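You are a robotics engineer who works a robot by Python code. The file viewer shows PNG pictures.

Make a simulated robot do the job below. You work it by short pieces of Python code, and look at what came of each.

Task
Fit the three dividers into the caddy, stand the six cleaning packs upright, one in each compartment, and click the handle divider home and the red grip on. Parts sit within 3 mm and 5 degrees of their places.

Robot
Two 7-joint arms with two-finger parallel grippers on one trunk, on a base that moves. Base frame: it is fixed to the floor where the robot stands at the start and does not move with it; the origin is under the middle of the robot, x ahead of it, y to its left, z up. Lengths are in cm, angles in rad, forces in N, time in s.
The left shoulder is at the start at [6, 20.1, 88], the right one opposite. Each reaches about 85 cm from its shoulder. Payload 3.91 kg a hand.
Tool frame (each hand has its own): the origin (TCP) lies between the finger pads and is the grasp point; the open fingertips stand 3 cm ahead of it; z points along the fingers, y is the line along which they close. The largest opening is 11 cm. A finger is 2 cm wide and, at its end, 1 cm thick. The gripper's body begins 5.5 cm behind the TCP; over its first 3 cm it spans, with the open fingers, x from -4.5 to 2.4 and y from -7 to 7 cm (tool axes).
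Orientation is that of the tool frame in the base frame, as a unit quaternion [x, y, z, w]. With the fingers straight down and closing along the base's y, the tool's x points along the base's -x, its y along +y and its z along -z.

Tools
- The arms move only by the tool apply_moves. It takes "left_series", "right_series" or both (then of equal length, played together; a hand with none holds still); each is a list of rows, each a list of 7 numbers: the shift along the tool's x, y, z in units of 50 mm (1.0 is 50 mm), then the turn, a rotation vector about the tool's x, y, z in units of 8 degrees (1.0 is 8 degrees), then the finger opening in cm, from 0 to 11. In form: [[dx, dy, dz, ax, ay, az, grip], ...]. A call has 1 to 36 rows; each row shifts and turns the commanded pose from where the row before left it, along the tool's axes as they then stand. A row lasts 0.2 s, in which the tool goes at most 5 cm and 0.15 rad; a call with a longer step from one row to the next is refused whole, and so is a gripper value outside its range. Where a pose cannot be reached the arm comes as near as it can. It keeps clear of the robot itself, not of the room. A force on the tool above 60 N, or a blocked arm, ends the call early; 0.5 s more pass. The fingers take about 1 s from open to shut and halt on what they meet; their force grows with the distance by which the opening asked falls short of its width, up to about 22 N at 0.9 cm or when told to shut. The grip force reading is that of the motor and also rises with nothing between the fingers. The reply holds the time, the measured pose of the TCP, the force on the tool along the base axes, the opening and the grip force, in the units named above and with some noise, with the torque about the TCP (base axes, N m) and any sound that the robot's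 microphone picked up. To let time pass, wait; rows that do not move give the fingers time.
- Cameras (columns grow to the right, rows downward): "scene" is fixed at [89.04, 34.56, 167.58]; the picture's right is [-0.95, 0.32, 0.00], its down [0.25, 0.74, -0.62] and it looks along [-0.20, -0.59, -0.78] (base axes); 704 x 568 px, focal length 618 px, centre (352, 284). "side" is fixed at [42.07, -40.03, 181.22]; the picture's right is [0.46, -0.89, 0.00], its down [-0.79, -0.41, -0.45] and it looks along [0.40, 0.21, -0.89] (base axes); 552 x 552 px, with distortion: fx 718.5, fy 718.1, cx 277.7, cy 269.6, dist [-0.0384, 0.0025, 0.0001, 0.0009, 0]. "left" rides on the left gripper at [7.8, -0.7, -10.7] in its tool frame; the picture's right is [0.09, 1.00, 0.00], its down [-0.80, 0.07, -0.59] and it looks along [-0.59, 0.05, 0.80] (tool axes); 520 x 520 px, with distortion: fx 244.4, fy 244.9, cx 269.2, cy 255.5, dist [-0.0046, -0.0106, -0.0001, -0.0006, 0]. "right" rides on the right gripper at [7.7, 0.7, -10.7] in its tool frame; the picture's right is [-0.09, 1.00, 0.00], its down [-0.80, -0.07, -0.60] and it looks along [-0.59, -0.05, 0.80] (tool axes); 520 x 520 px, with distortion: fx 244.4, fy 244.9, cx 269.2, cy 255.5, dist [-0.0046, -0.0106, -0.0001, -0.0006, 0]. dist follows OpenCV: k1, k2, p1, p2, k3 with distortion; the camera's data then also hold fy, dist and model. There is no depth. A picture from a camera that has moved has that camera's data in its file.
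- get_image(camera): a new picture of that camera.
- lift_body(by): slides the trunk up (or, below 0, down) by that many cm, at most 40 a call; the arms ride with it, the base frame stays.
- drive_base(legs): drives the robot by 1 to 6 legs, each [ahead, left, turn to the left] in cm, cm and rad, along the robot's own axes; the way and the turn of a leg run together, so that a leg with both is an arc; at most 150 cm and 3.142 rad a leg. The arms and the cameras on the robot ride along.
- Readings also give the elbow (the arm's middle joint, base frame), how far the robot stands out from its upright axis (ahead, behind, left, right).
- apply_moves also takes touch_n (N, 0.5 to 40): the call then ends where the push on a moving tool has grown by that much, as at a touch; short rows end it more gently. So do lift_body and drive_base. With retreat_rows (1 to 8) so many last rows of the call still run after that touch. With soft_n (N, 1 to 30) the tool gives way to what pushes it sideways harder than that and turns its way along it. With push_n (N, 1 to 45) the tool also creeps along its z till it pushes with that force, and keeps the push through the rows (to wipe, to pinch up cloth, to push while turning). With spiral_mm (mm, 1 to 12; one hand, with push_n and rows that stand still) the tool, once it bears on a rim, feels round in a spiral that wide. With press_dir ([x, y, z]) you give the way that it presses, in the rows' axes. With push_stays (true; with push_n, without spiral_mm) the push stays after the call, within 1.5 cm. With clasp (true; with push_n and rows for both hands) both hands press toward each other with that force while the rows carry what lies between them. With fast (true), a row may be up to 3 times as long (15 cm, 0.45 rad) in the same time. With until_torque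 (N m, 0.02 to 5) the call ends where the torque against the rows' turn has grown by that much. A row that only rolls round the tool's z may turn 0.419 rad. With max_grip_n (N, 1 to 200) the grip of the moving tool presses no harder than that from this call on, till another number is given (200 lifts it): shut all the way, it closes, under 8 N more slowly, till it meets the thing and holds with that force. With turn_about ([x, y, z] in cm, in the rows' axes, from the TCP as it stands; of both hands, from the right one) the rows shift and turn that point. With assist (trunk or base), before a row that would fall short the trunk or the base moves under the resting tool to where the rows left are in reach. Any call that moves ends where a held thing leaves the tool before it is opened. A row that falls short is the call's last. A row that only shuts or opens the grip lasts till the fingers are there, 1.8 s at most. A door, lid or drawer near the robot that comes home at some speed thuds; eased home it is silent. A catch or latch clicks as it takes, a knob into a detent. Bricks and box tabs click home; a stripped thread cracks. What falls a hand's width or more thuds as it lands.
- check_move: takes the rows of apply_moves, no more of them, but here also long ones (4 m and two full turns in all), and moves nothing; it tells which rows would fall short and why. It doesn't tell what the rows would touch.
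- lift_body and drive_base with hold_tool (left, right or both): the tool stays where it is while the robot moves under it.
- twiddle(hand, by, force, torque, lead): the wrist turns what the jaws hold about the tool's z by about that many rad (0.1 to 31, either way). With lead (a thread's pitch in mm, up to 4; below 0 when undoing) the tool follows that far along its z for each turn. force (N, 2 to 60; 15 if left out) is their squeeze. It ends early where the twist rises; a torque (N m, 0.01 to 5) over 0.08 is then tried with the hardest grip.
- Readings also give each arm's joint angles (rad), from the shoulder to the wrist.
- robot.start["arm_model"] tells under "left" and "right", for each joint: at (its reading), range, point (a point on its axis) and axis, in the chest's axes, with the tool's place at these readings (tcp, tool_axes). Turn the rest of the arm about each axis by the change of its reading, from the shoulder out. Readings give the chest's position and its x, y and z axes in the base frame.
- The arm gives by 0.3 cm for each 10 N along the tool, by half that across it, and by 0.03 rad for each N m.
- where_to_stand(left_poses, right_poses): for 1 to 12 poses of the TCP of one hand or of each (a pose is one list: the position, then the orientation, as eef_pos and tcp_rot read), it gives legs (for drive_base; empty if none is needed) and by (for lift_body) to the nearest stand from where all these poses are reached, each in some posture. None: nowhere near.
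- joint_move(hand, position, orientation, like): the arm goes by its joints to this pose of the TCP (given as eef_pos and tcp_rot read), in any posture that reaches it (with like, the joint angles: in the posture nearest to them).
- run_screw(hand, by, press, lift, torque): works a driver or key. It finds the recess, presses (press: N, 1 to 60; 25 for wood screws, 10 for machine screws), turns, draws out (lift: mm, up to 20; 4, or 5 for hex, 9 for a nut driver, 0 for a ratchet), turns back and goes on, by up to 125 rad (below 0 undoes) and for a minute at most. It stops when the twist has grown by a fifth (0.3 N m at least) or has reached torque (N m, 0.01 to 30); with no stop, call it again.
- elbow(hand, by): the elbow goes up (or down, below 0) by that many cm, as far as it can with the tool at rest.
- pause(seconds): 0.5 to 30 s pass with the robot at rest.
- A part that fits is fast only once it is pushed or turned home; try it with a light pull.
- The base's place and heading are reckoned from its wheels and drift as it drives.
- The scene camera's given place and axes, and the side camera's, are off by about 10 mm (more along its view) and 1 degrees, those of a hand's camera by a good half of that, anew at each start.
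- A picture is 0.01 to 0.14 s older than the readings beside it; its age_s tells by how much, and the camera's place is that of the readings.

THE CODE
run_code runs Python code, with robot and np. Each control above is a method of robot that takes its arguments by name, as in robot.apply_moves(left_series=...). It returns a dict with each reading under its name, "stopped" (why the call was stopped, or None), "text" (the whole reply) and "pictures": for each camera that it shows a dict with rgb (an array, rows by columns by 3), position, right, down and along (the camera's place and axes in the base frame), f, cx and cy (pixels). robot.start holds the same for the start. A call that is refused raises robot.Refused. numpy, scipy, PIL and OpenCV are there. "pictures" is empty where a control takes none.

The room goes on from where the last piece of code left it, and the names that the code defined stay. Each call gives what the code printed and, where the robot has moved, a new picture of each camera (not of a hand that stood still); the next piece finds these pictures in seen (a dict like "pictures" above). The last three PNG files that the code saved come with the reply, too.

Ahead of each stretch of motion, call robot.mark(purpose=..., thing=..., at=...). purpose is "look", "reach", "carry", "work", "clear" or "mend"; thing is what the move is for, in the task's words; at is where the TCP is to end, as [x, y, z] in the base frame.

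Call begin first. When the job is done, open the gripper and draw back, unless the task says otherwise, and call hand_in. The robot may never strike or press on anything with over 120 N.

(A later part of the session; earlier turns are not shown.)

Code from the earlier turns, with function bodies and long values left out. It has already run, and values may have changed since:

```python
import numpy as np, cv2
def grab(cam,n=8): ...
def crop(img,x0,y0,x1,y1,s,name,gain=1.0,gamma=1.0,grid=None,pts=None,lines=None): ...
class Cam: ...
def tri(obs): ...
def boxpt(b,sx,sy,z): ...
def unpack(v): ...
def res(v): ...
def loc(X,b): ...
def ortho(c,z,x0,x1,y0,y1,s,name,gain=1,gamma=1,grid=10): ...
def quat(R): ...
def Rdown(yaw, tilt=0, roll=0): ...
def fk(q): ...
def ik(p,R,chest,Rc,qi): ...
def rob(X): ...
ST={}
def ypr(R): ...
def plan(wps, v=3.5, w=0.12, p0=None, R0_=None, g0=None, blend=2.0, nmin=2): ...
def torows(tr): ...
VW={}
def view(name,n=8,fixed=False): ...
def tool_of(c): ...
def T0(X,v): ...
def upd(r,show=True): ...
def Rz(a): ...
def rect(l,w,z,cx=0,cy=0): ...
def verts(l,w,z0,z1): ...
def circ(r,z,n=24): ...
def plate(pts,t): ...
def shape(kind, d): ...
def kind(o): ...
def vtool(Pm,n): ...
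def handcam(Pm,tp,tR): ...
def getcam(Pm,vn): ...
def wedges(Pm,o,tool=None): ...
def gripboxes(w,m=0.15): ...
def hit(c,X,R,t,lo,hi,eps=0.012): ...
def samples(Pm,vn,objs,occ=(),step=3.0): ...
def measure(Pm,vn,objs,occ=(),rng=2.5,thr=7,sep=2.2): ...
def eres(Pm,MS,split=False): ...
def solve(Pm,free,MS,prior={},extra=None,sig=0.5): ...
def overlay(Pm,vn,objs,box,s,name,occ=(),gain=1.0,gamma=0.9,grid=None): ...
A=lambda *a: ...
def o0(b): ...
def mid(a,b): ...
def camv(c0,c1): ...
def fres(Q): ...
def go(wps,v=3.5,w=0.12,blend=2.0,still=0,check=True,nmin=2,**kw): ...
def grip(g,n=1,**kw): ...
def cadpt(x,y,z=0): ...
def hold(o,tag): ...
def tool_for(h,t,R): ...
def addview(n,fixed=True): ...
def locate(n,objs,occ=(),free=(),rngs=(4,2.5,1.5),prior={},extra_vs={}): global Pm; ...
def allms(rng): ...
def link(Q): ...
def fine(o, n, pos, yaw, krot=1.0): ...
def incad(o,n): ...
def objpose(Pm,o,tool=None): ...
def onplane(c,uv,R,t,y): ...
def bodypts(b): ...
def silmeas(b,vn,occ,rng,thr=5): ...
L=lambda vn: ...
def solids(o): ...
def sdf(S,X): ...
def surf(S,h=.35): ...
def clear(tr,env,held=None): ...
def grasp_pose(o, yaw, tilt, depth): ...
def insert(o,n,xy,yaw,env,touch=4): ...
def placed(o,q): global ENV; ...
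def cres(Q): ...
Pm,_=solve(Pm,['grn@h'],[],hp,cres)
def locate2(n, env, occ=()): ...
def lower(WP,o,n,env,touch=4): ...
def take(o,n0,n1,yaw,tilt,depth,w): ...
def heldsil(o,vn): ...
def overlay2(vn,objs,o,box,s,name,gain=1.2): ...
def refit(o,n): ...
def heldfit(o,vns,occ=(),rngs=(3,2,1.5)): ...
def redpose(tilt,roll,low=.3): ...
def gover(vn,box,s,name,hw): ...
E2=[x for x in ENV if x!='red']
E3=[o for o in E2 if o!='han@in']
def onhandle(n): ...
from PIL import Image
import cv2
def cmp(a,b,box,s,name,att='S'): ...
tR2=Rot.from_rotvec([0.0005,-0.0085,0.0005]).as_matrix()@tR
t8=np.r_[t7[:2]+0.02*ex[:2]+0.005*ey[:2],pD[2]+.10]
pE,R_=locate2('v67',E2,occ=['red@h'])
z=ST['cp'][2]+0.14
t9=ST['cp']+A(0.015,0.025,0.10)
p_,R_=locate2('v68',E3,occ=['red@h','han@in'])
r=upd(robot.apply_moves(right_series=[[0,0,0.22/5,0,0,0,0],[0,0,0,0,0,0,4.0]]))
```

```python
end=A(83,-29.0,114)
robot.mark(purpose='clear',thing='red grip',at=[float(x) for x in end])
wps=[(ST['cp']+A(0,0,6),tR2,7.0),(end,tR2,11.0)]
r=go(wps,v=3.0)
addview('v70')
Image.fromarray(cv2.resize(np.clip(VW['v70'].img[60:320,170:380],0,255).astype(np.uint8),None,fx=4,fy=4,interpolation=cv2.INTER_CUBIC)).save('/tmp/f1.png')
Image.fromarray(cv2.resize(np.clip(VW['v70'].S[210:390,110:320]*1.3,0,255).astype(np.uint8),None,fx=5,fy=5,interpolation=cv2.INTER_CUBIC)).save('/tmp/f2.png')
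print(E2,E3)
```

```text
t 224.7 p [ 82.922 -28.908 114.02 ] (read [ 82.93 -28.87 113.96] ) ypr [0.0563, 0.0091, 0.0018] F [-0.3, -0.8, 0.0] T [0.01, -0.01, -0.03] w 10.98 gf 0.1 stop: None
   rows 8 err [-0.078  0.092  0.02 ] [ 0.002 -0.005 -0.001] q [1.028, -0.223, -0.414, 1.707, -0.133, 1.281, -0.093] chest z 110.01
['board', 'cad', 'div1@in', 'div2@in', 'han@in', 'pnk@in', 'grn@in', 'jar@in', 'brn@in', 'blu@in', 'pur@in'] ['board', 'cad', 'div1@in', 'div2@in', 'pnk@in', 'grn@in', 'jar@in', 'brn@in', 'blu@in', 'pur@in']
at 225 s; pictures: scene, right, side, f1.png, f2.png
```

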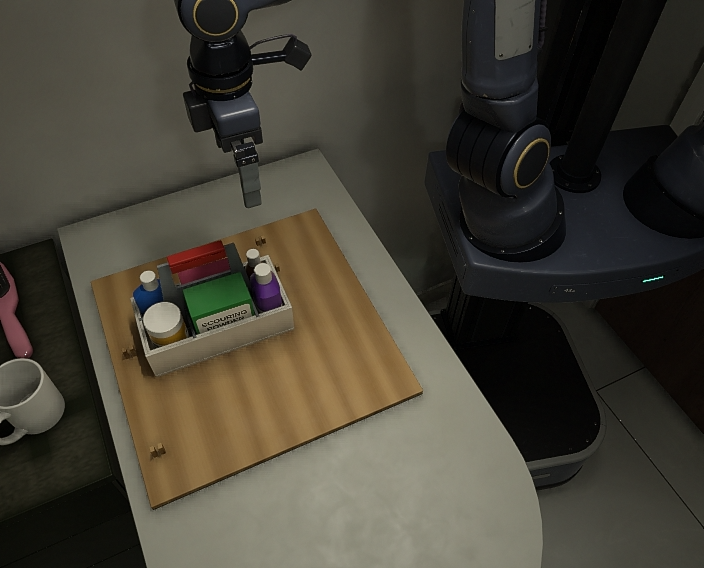

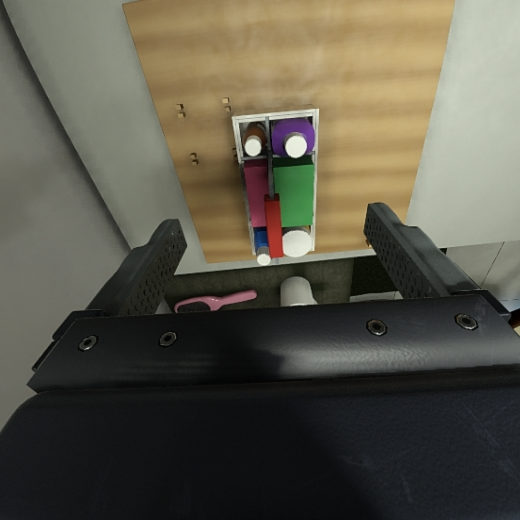

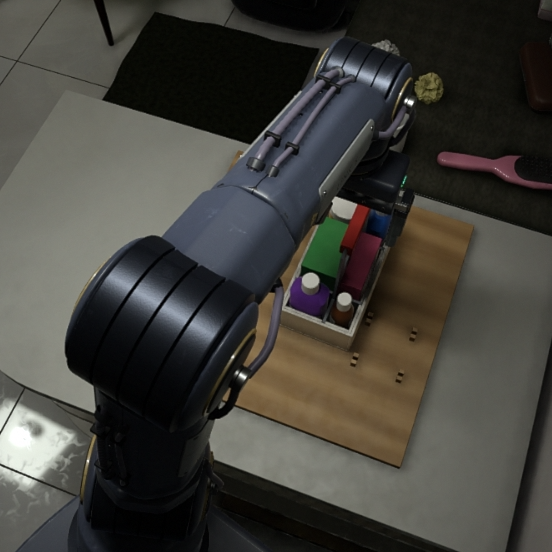

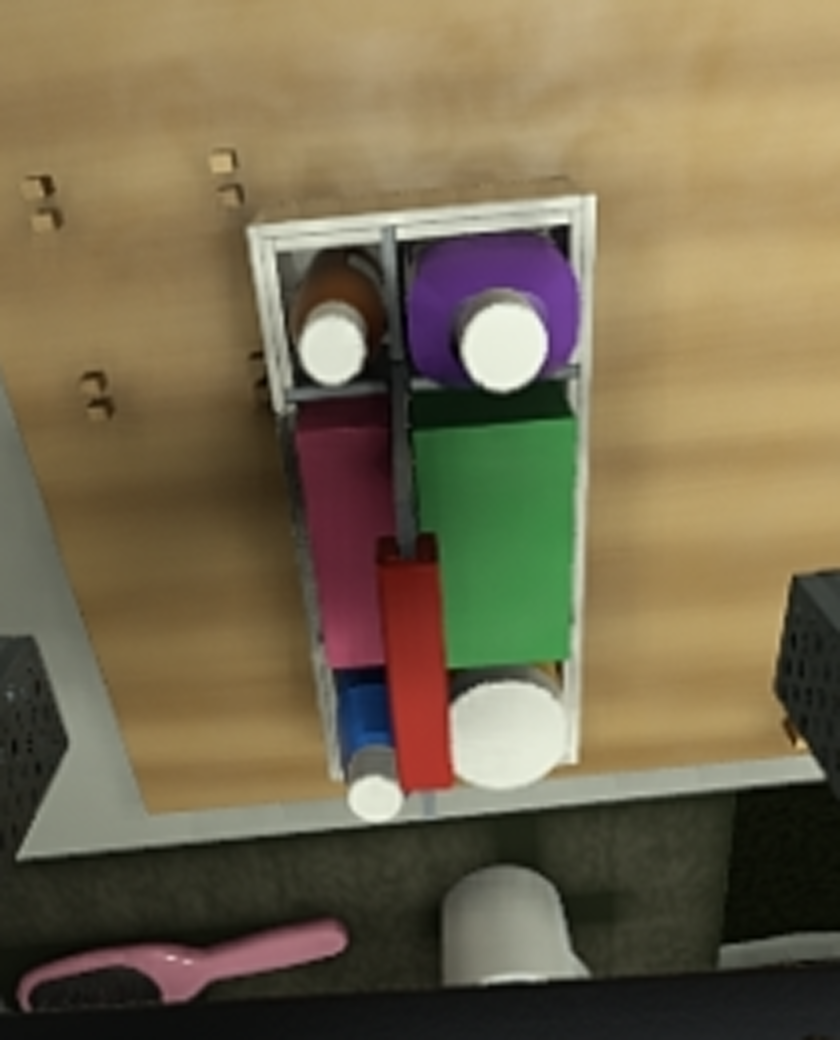

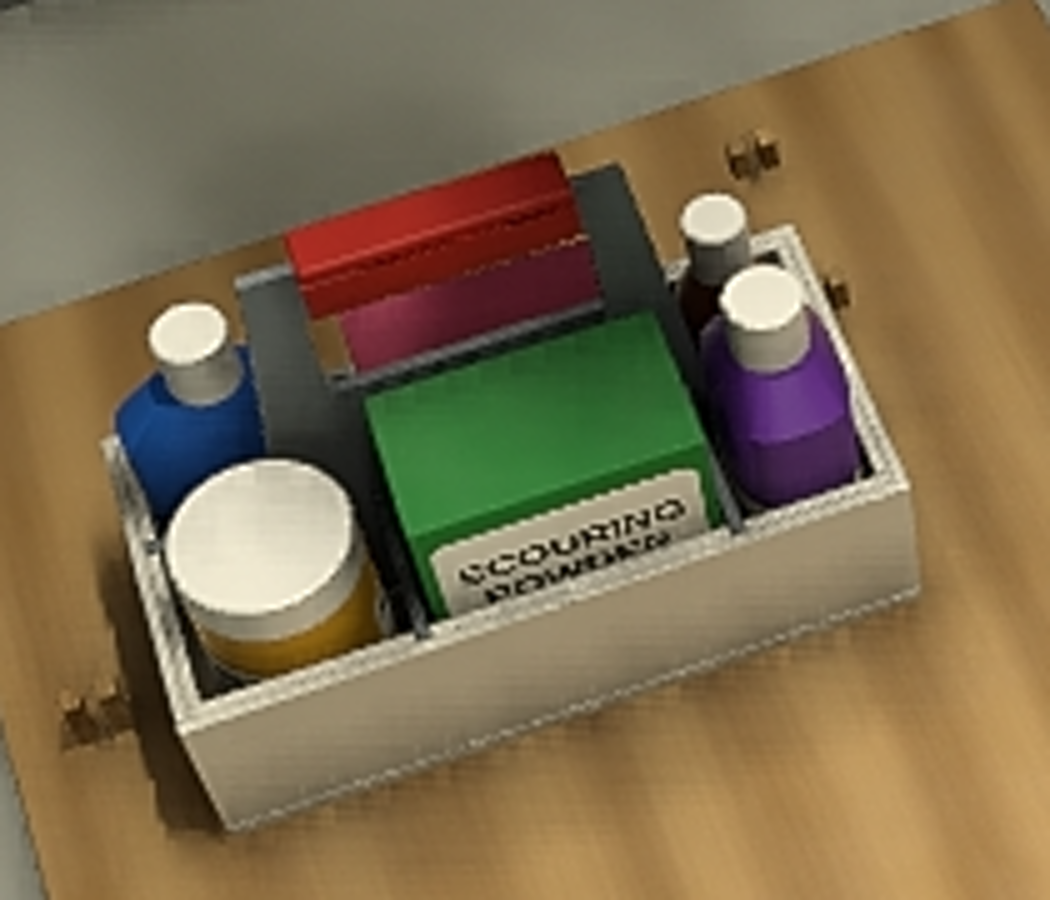

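```python
overlay(Pm,('v70','S'),E2[1:],(110,210,320,390),5,'o1')
cmp('v67','v70',(120,225,305,385),3,'c1')
cmp('v55','v70',(120,225,305,385),3,'c2')
```

```text
Traceback (most recent call last):
  File "code92", line 1, in <module>
    overlay(Pm,('v70','S'),E2[1:],(110,210,320,390),5,'o1')
    ~~~~~~~^^^^^^^^^^^^^^^^^^^^^^^^^^^^^^^^^^^^^^^^^^^^^^^^
  File "code15", line 147, in overlay
    return crop(c.img,*box,s,name,gain,gamma,grid=grid,lines=L)
  File "code2", line 35, in crop
    if name: Image.fromarray(im).save(name)
             ~~~~~~~~~~~~~~~~~~~~~~~~^^^^^^
ValueError: unknown file extension:
at 225 s; pictures: none, as the robot has not moved
```

```python
overlay(Pm,('v70','S'),E2[1:],(110,210,320,390),5,'/tmp/o1.png')
cmp('v67','v70',(120,225,305,385),3,'c1')
cmp('v55','v70',(120,225,305,385),3,'c2')
```

```text
at 225 s; pictures: o1.png, c1.png, c2.png
```

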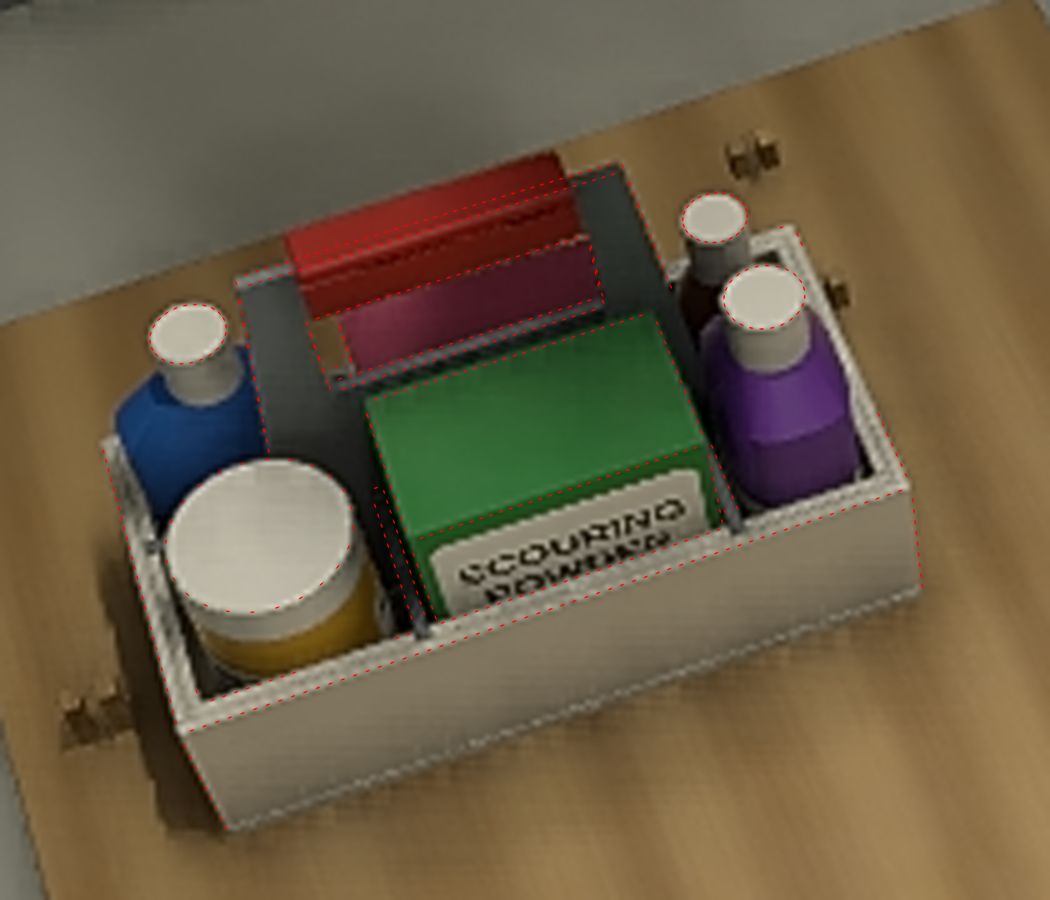

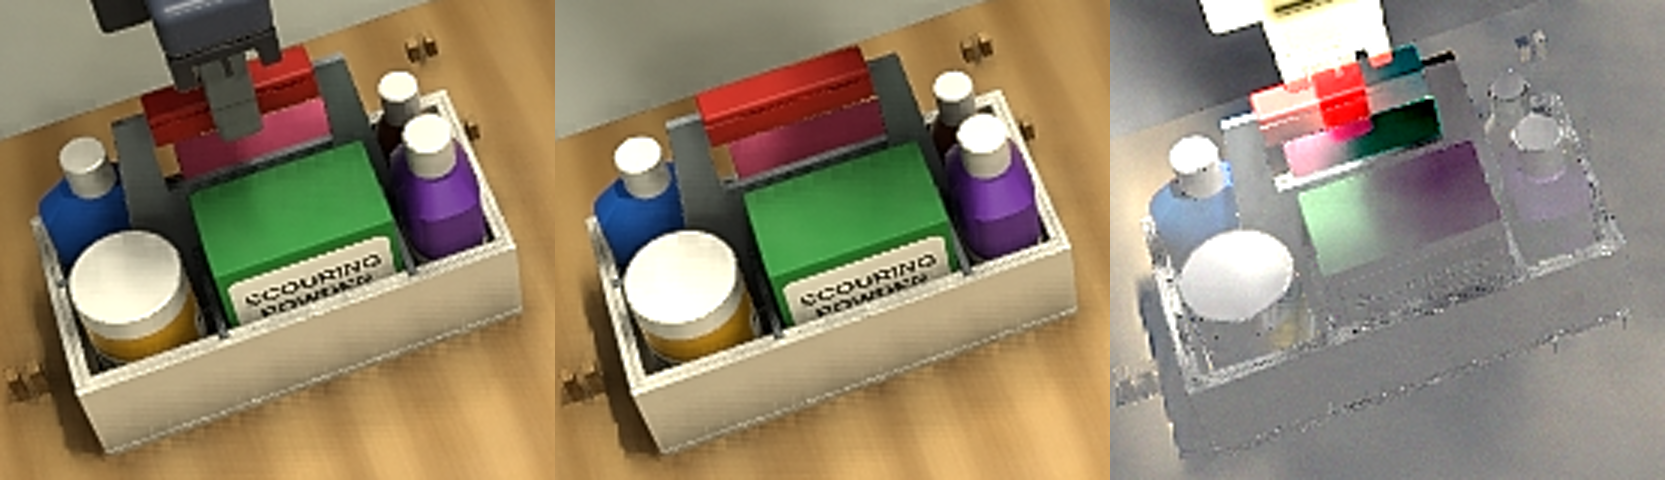

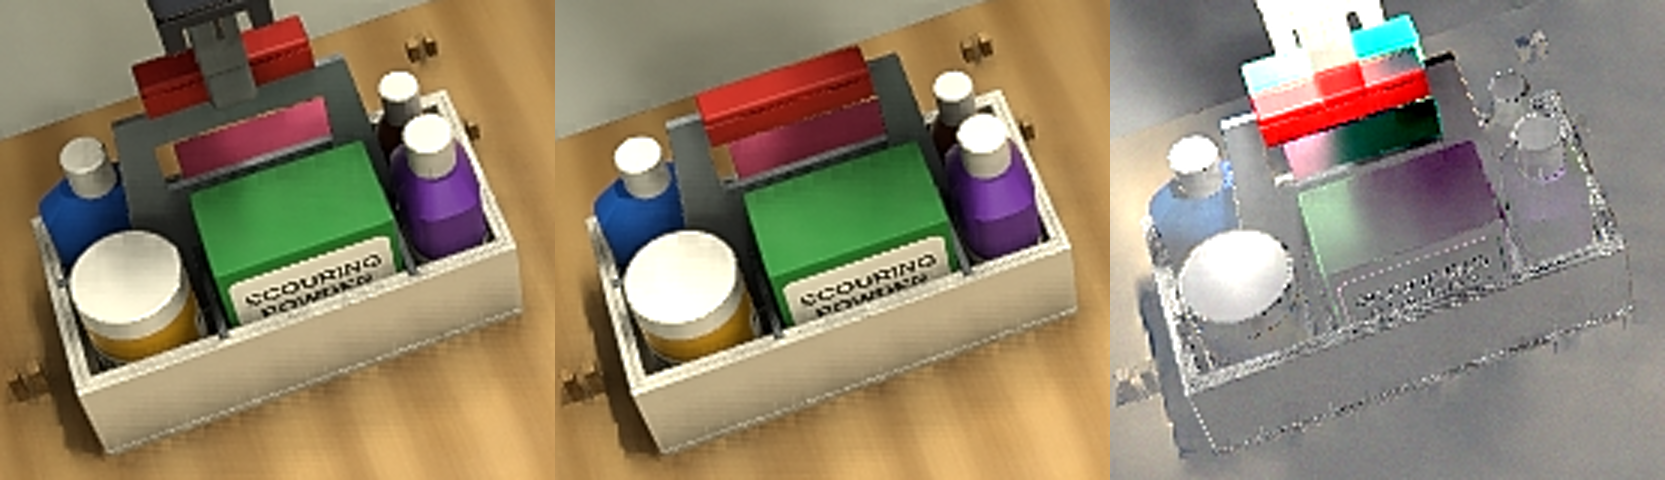

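Request:
hand_in()

```text
Handed in.
```

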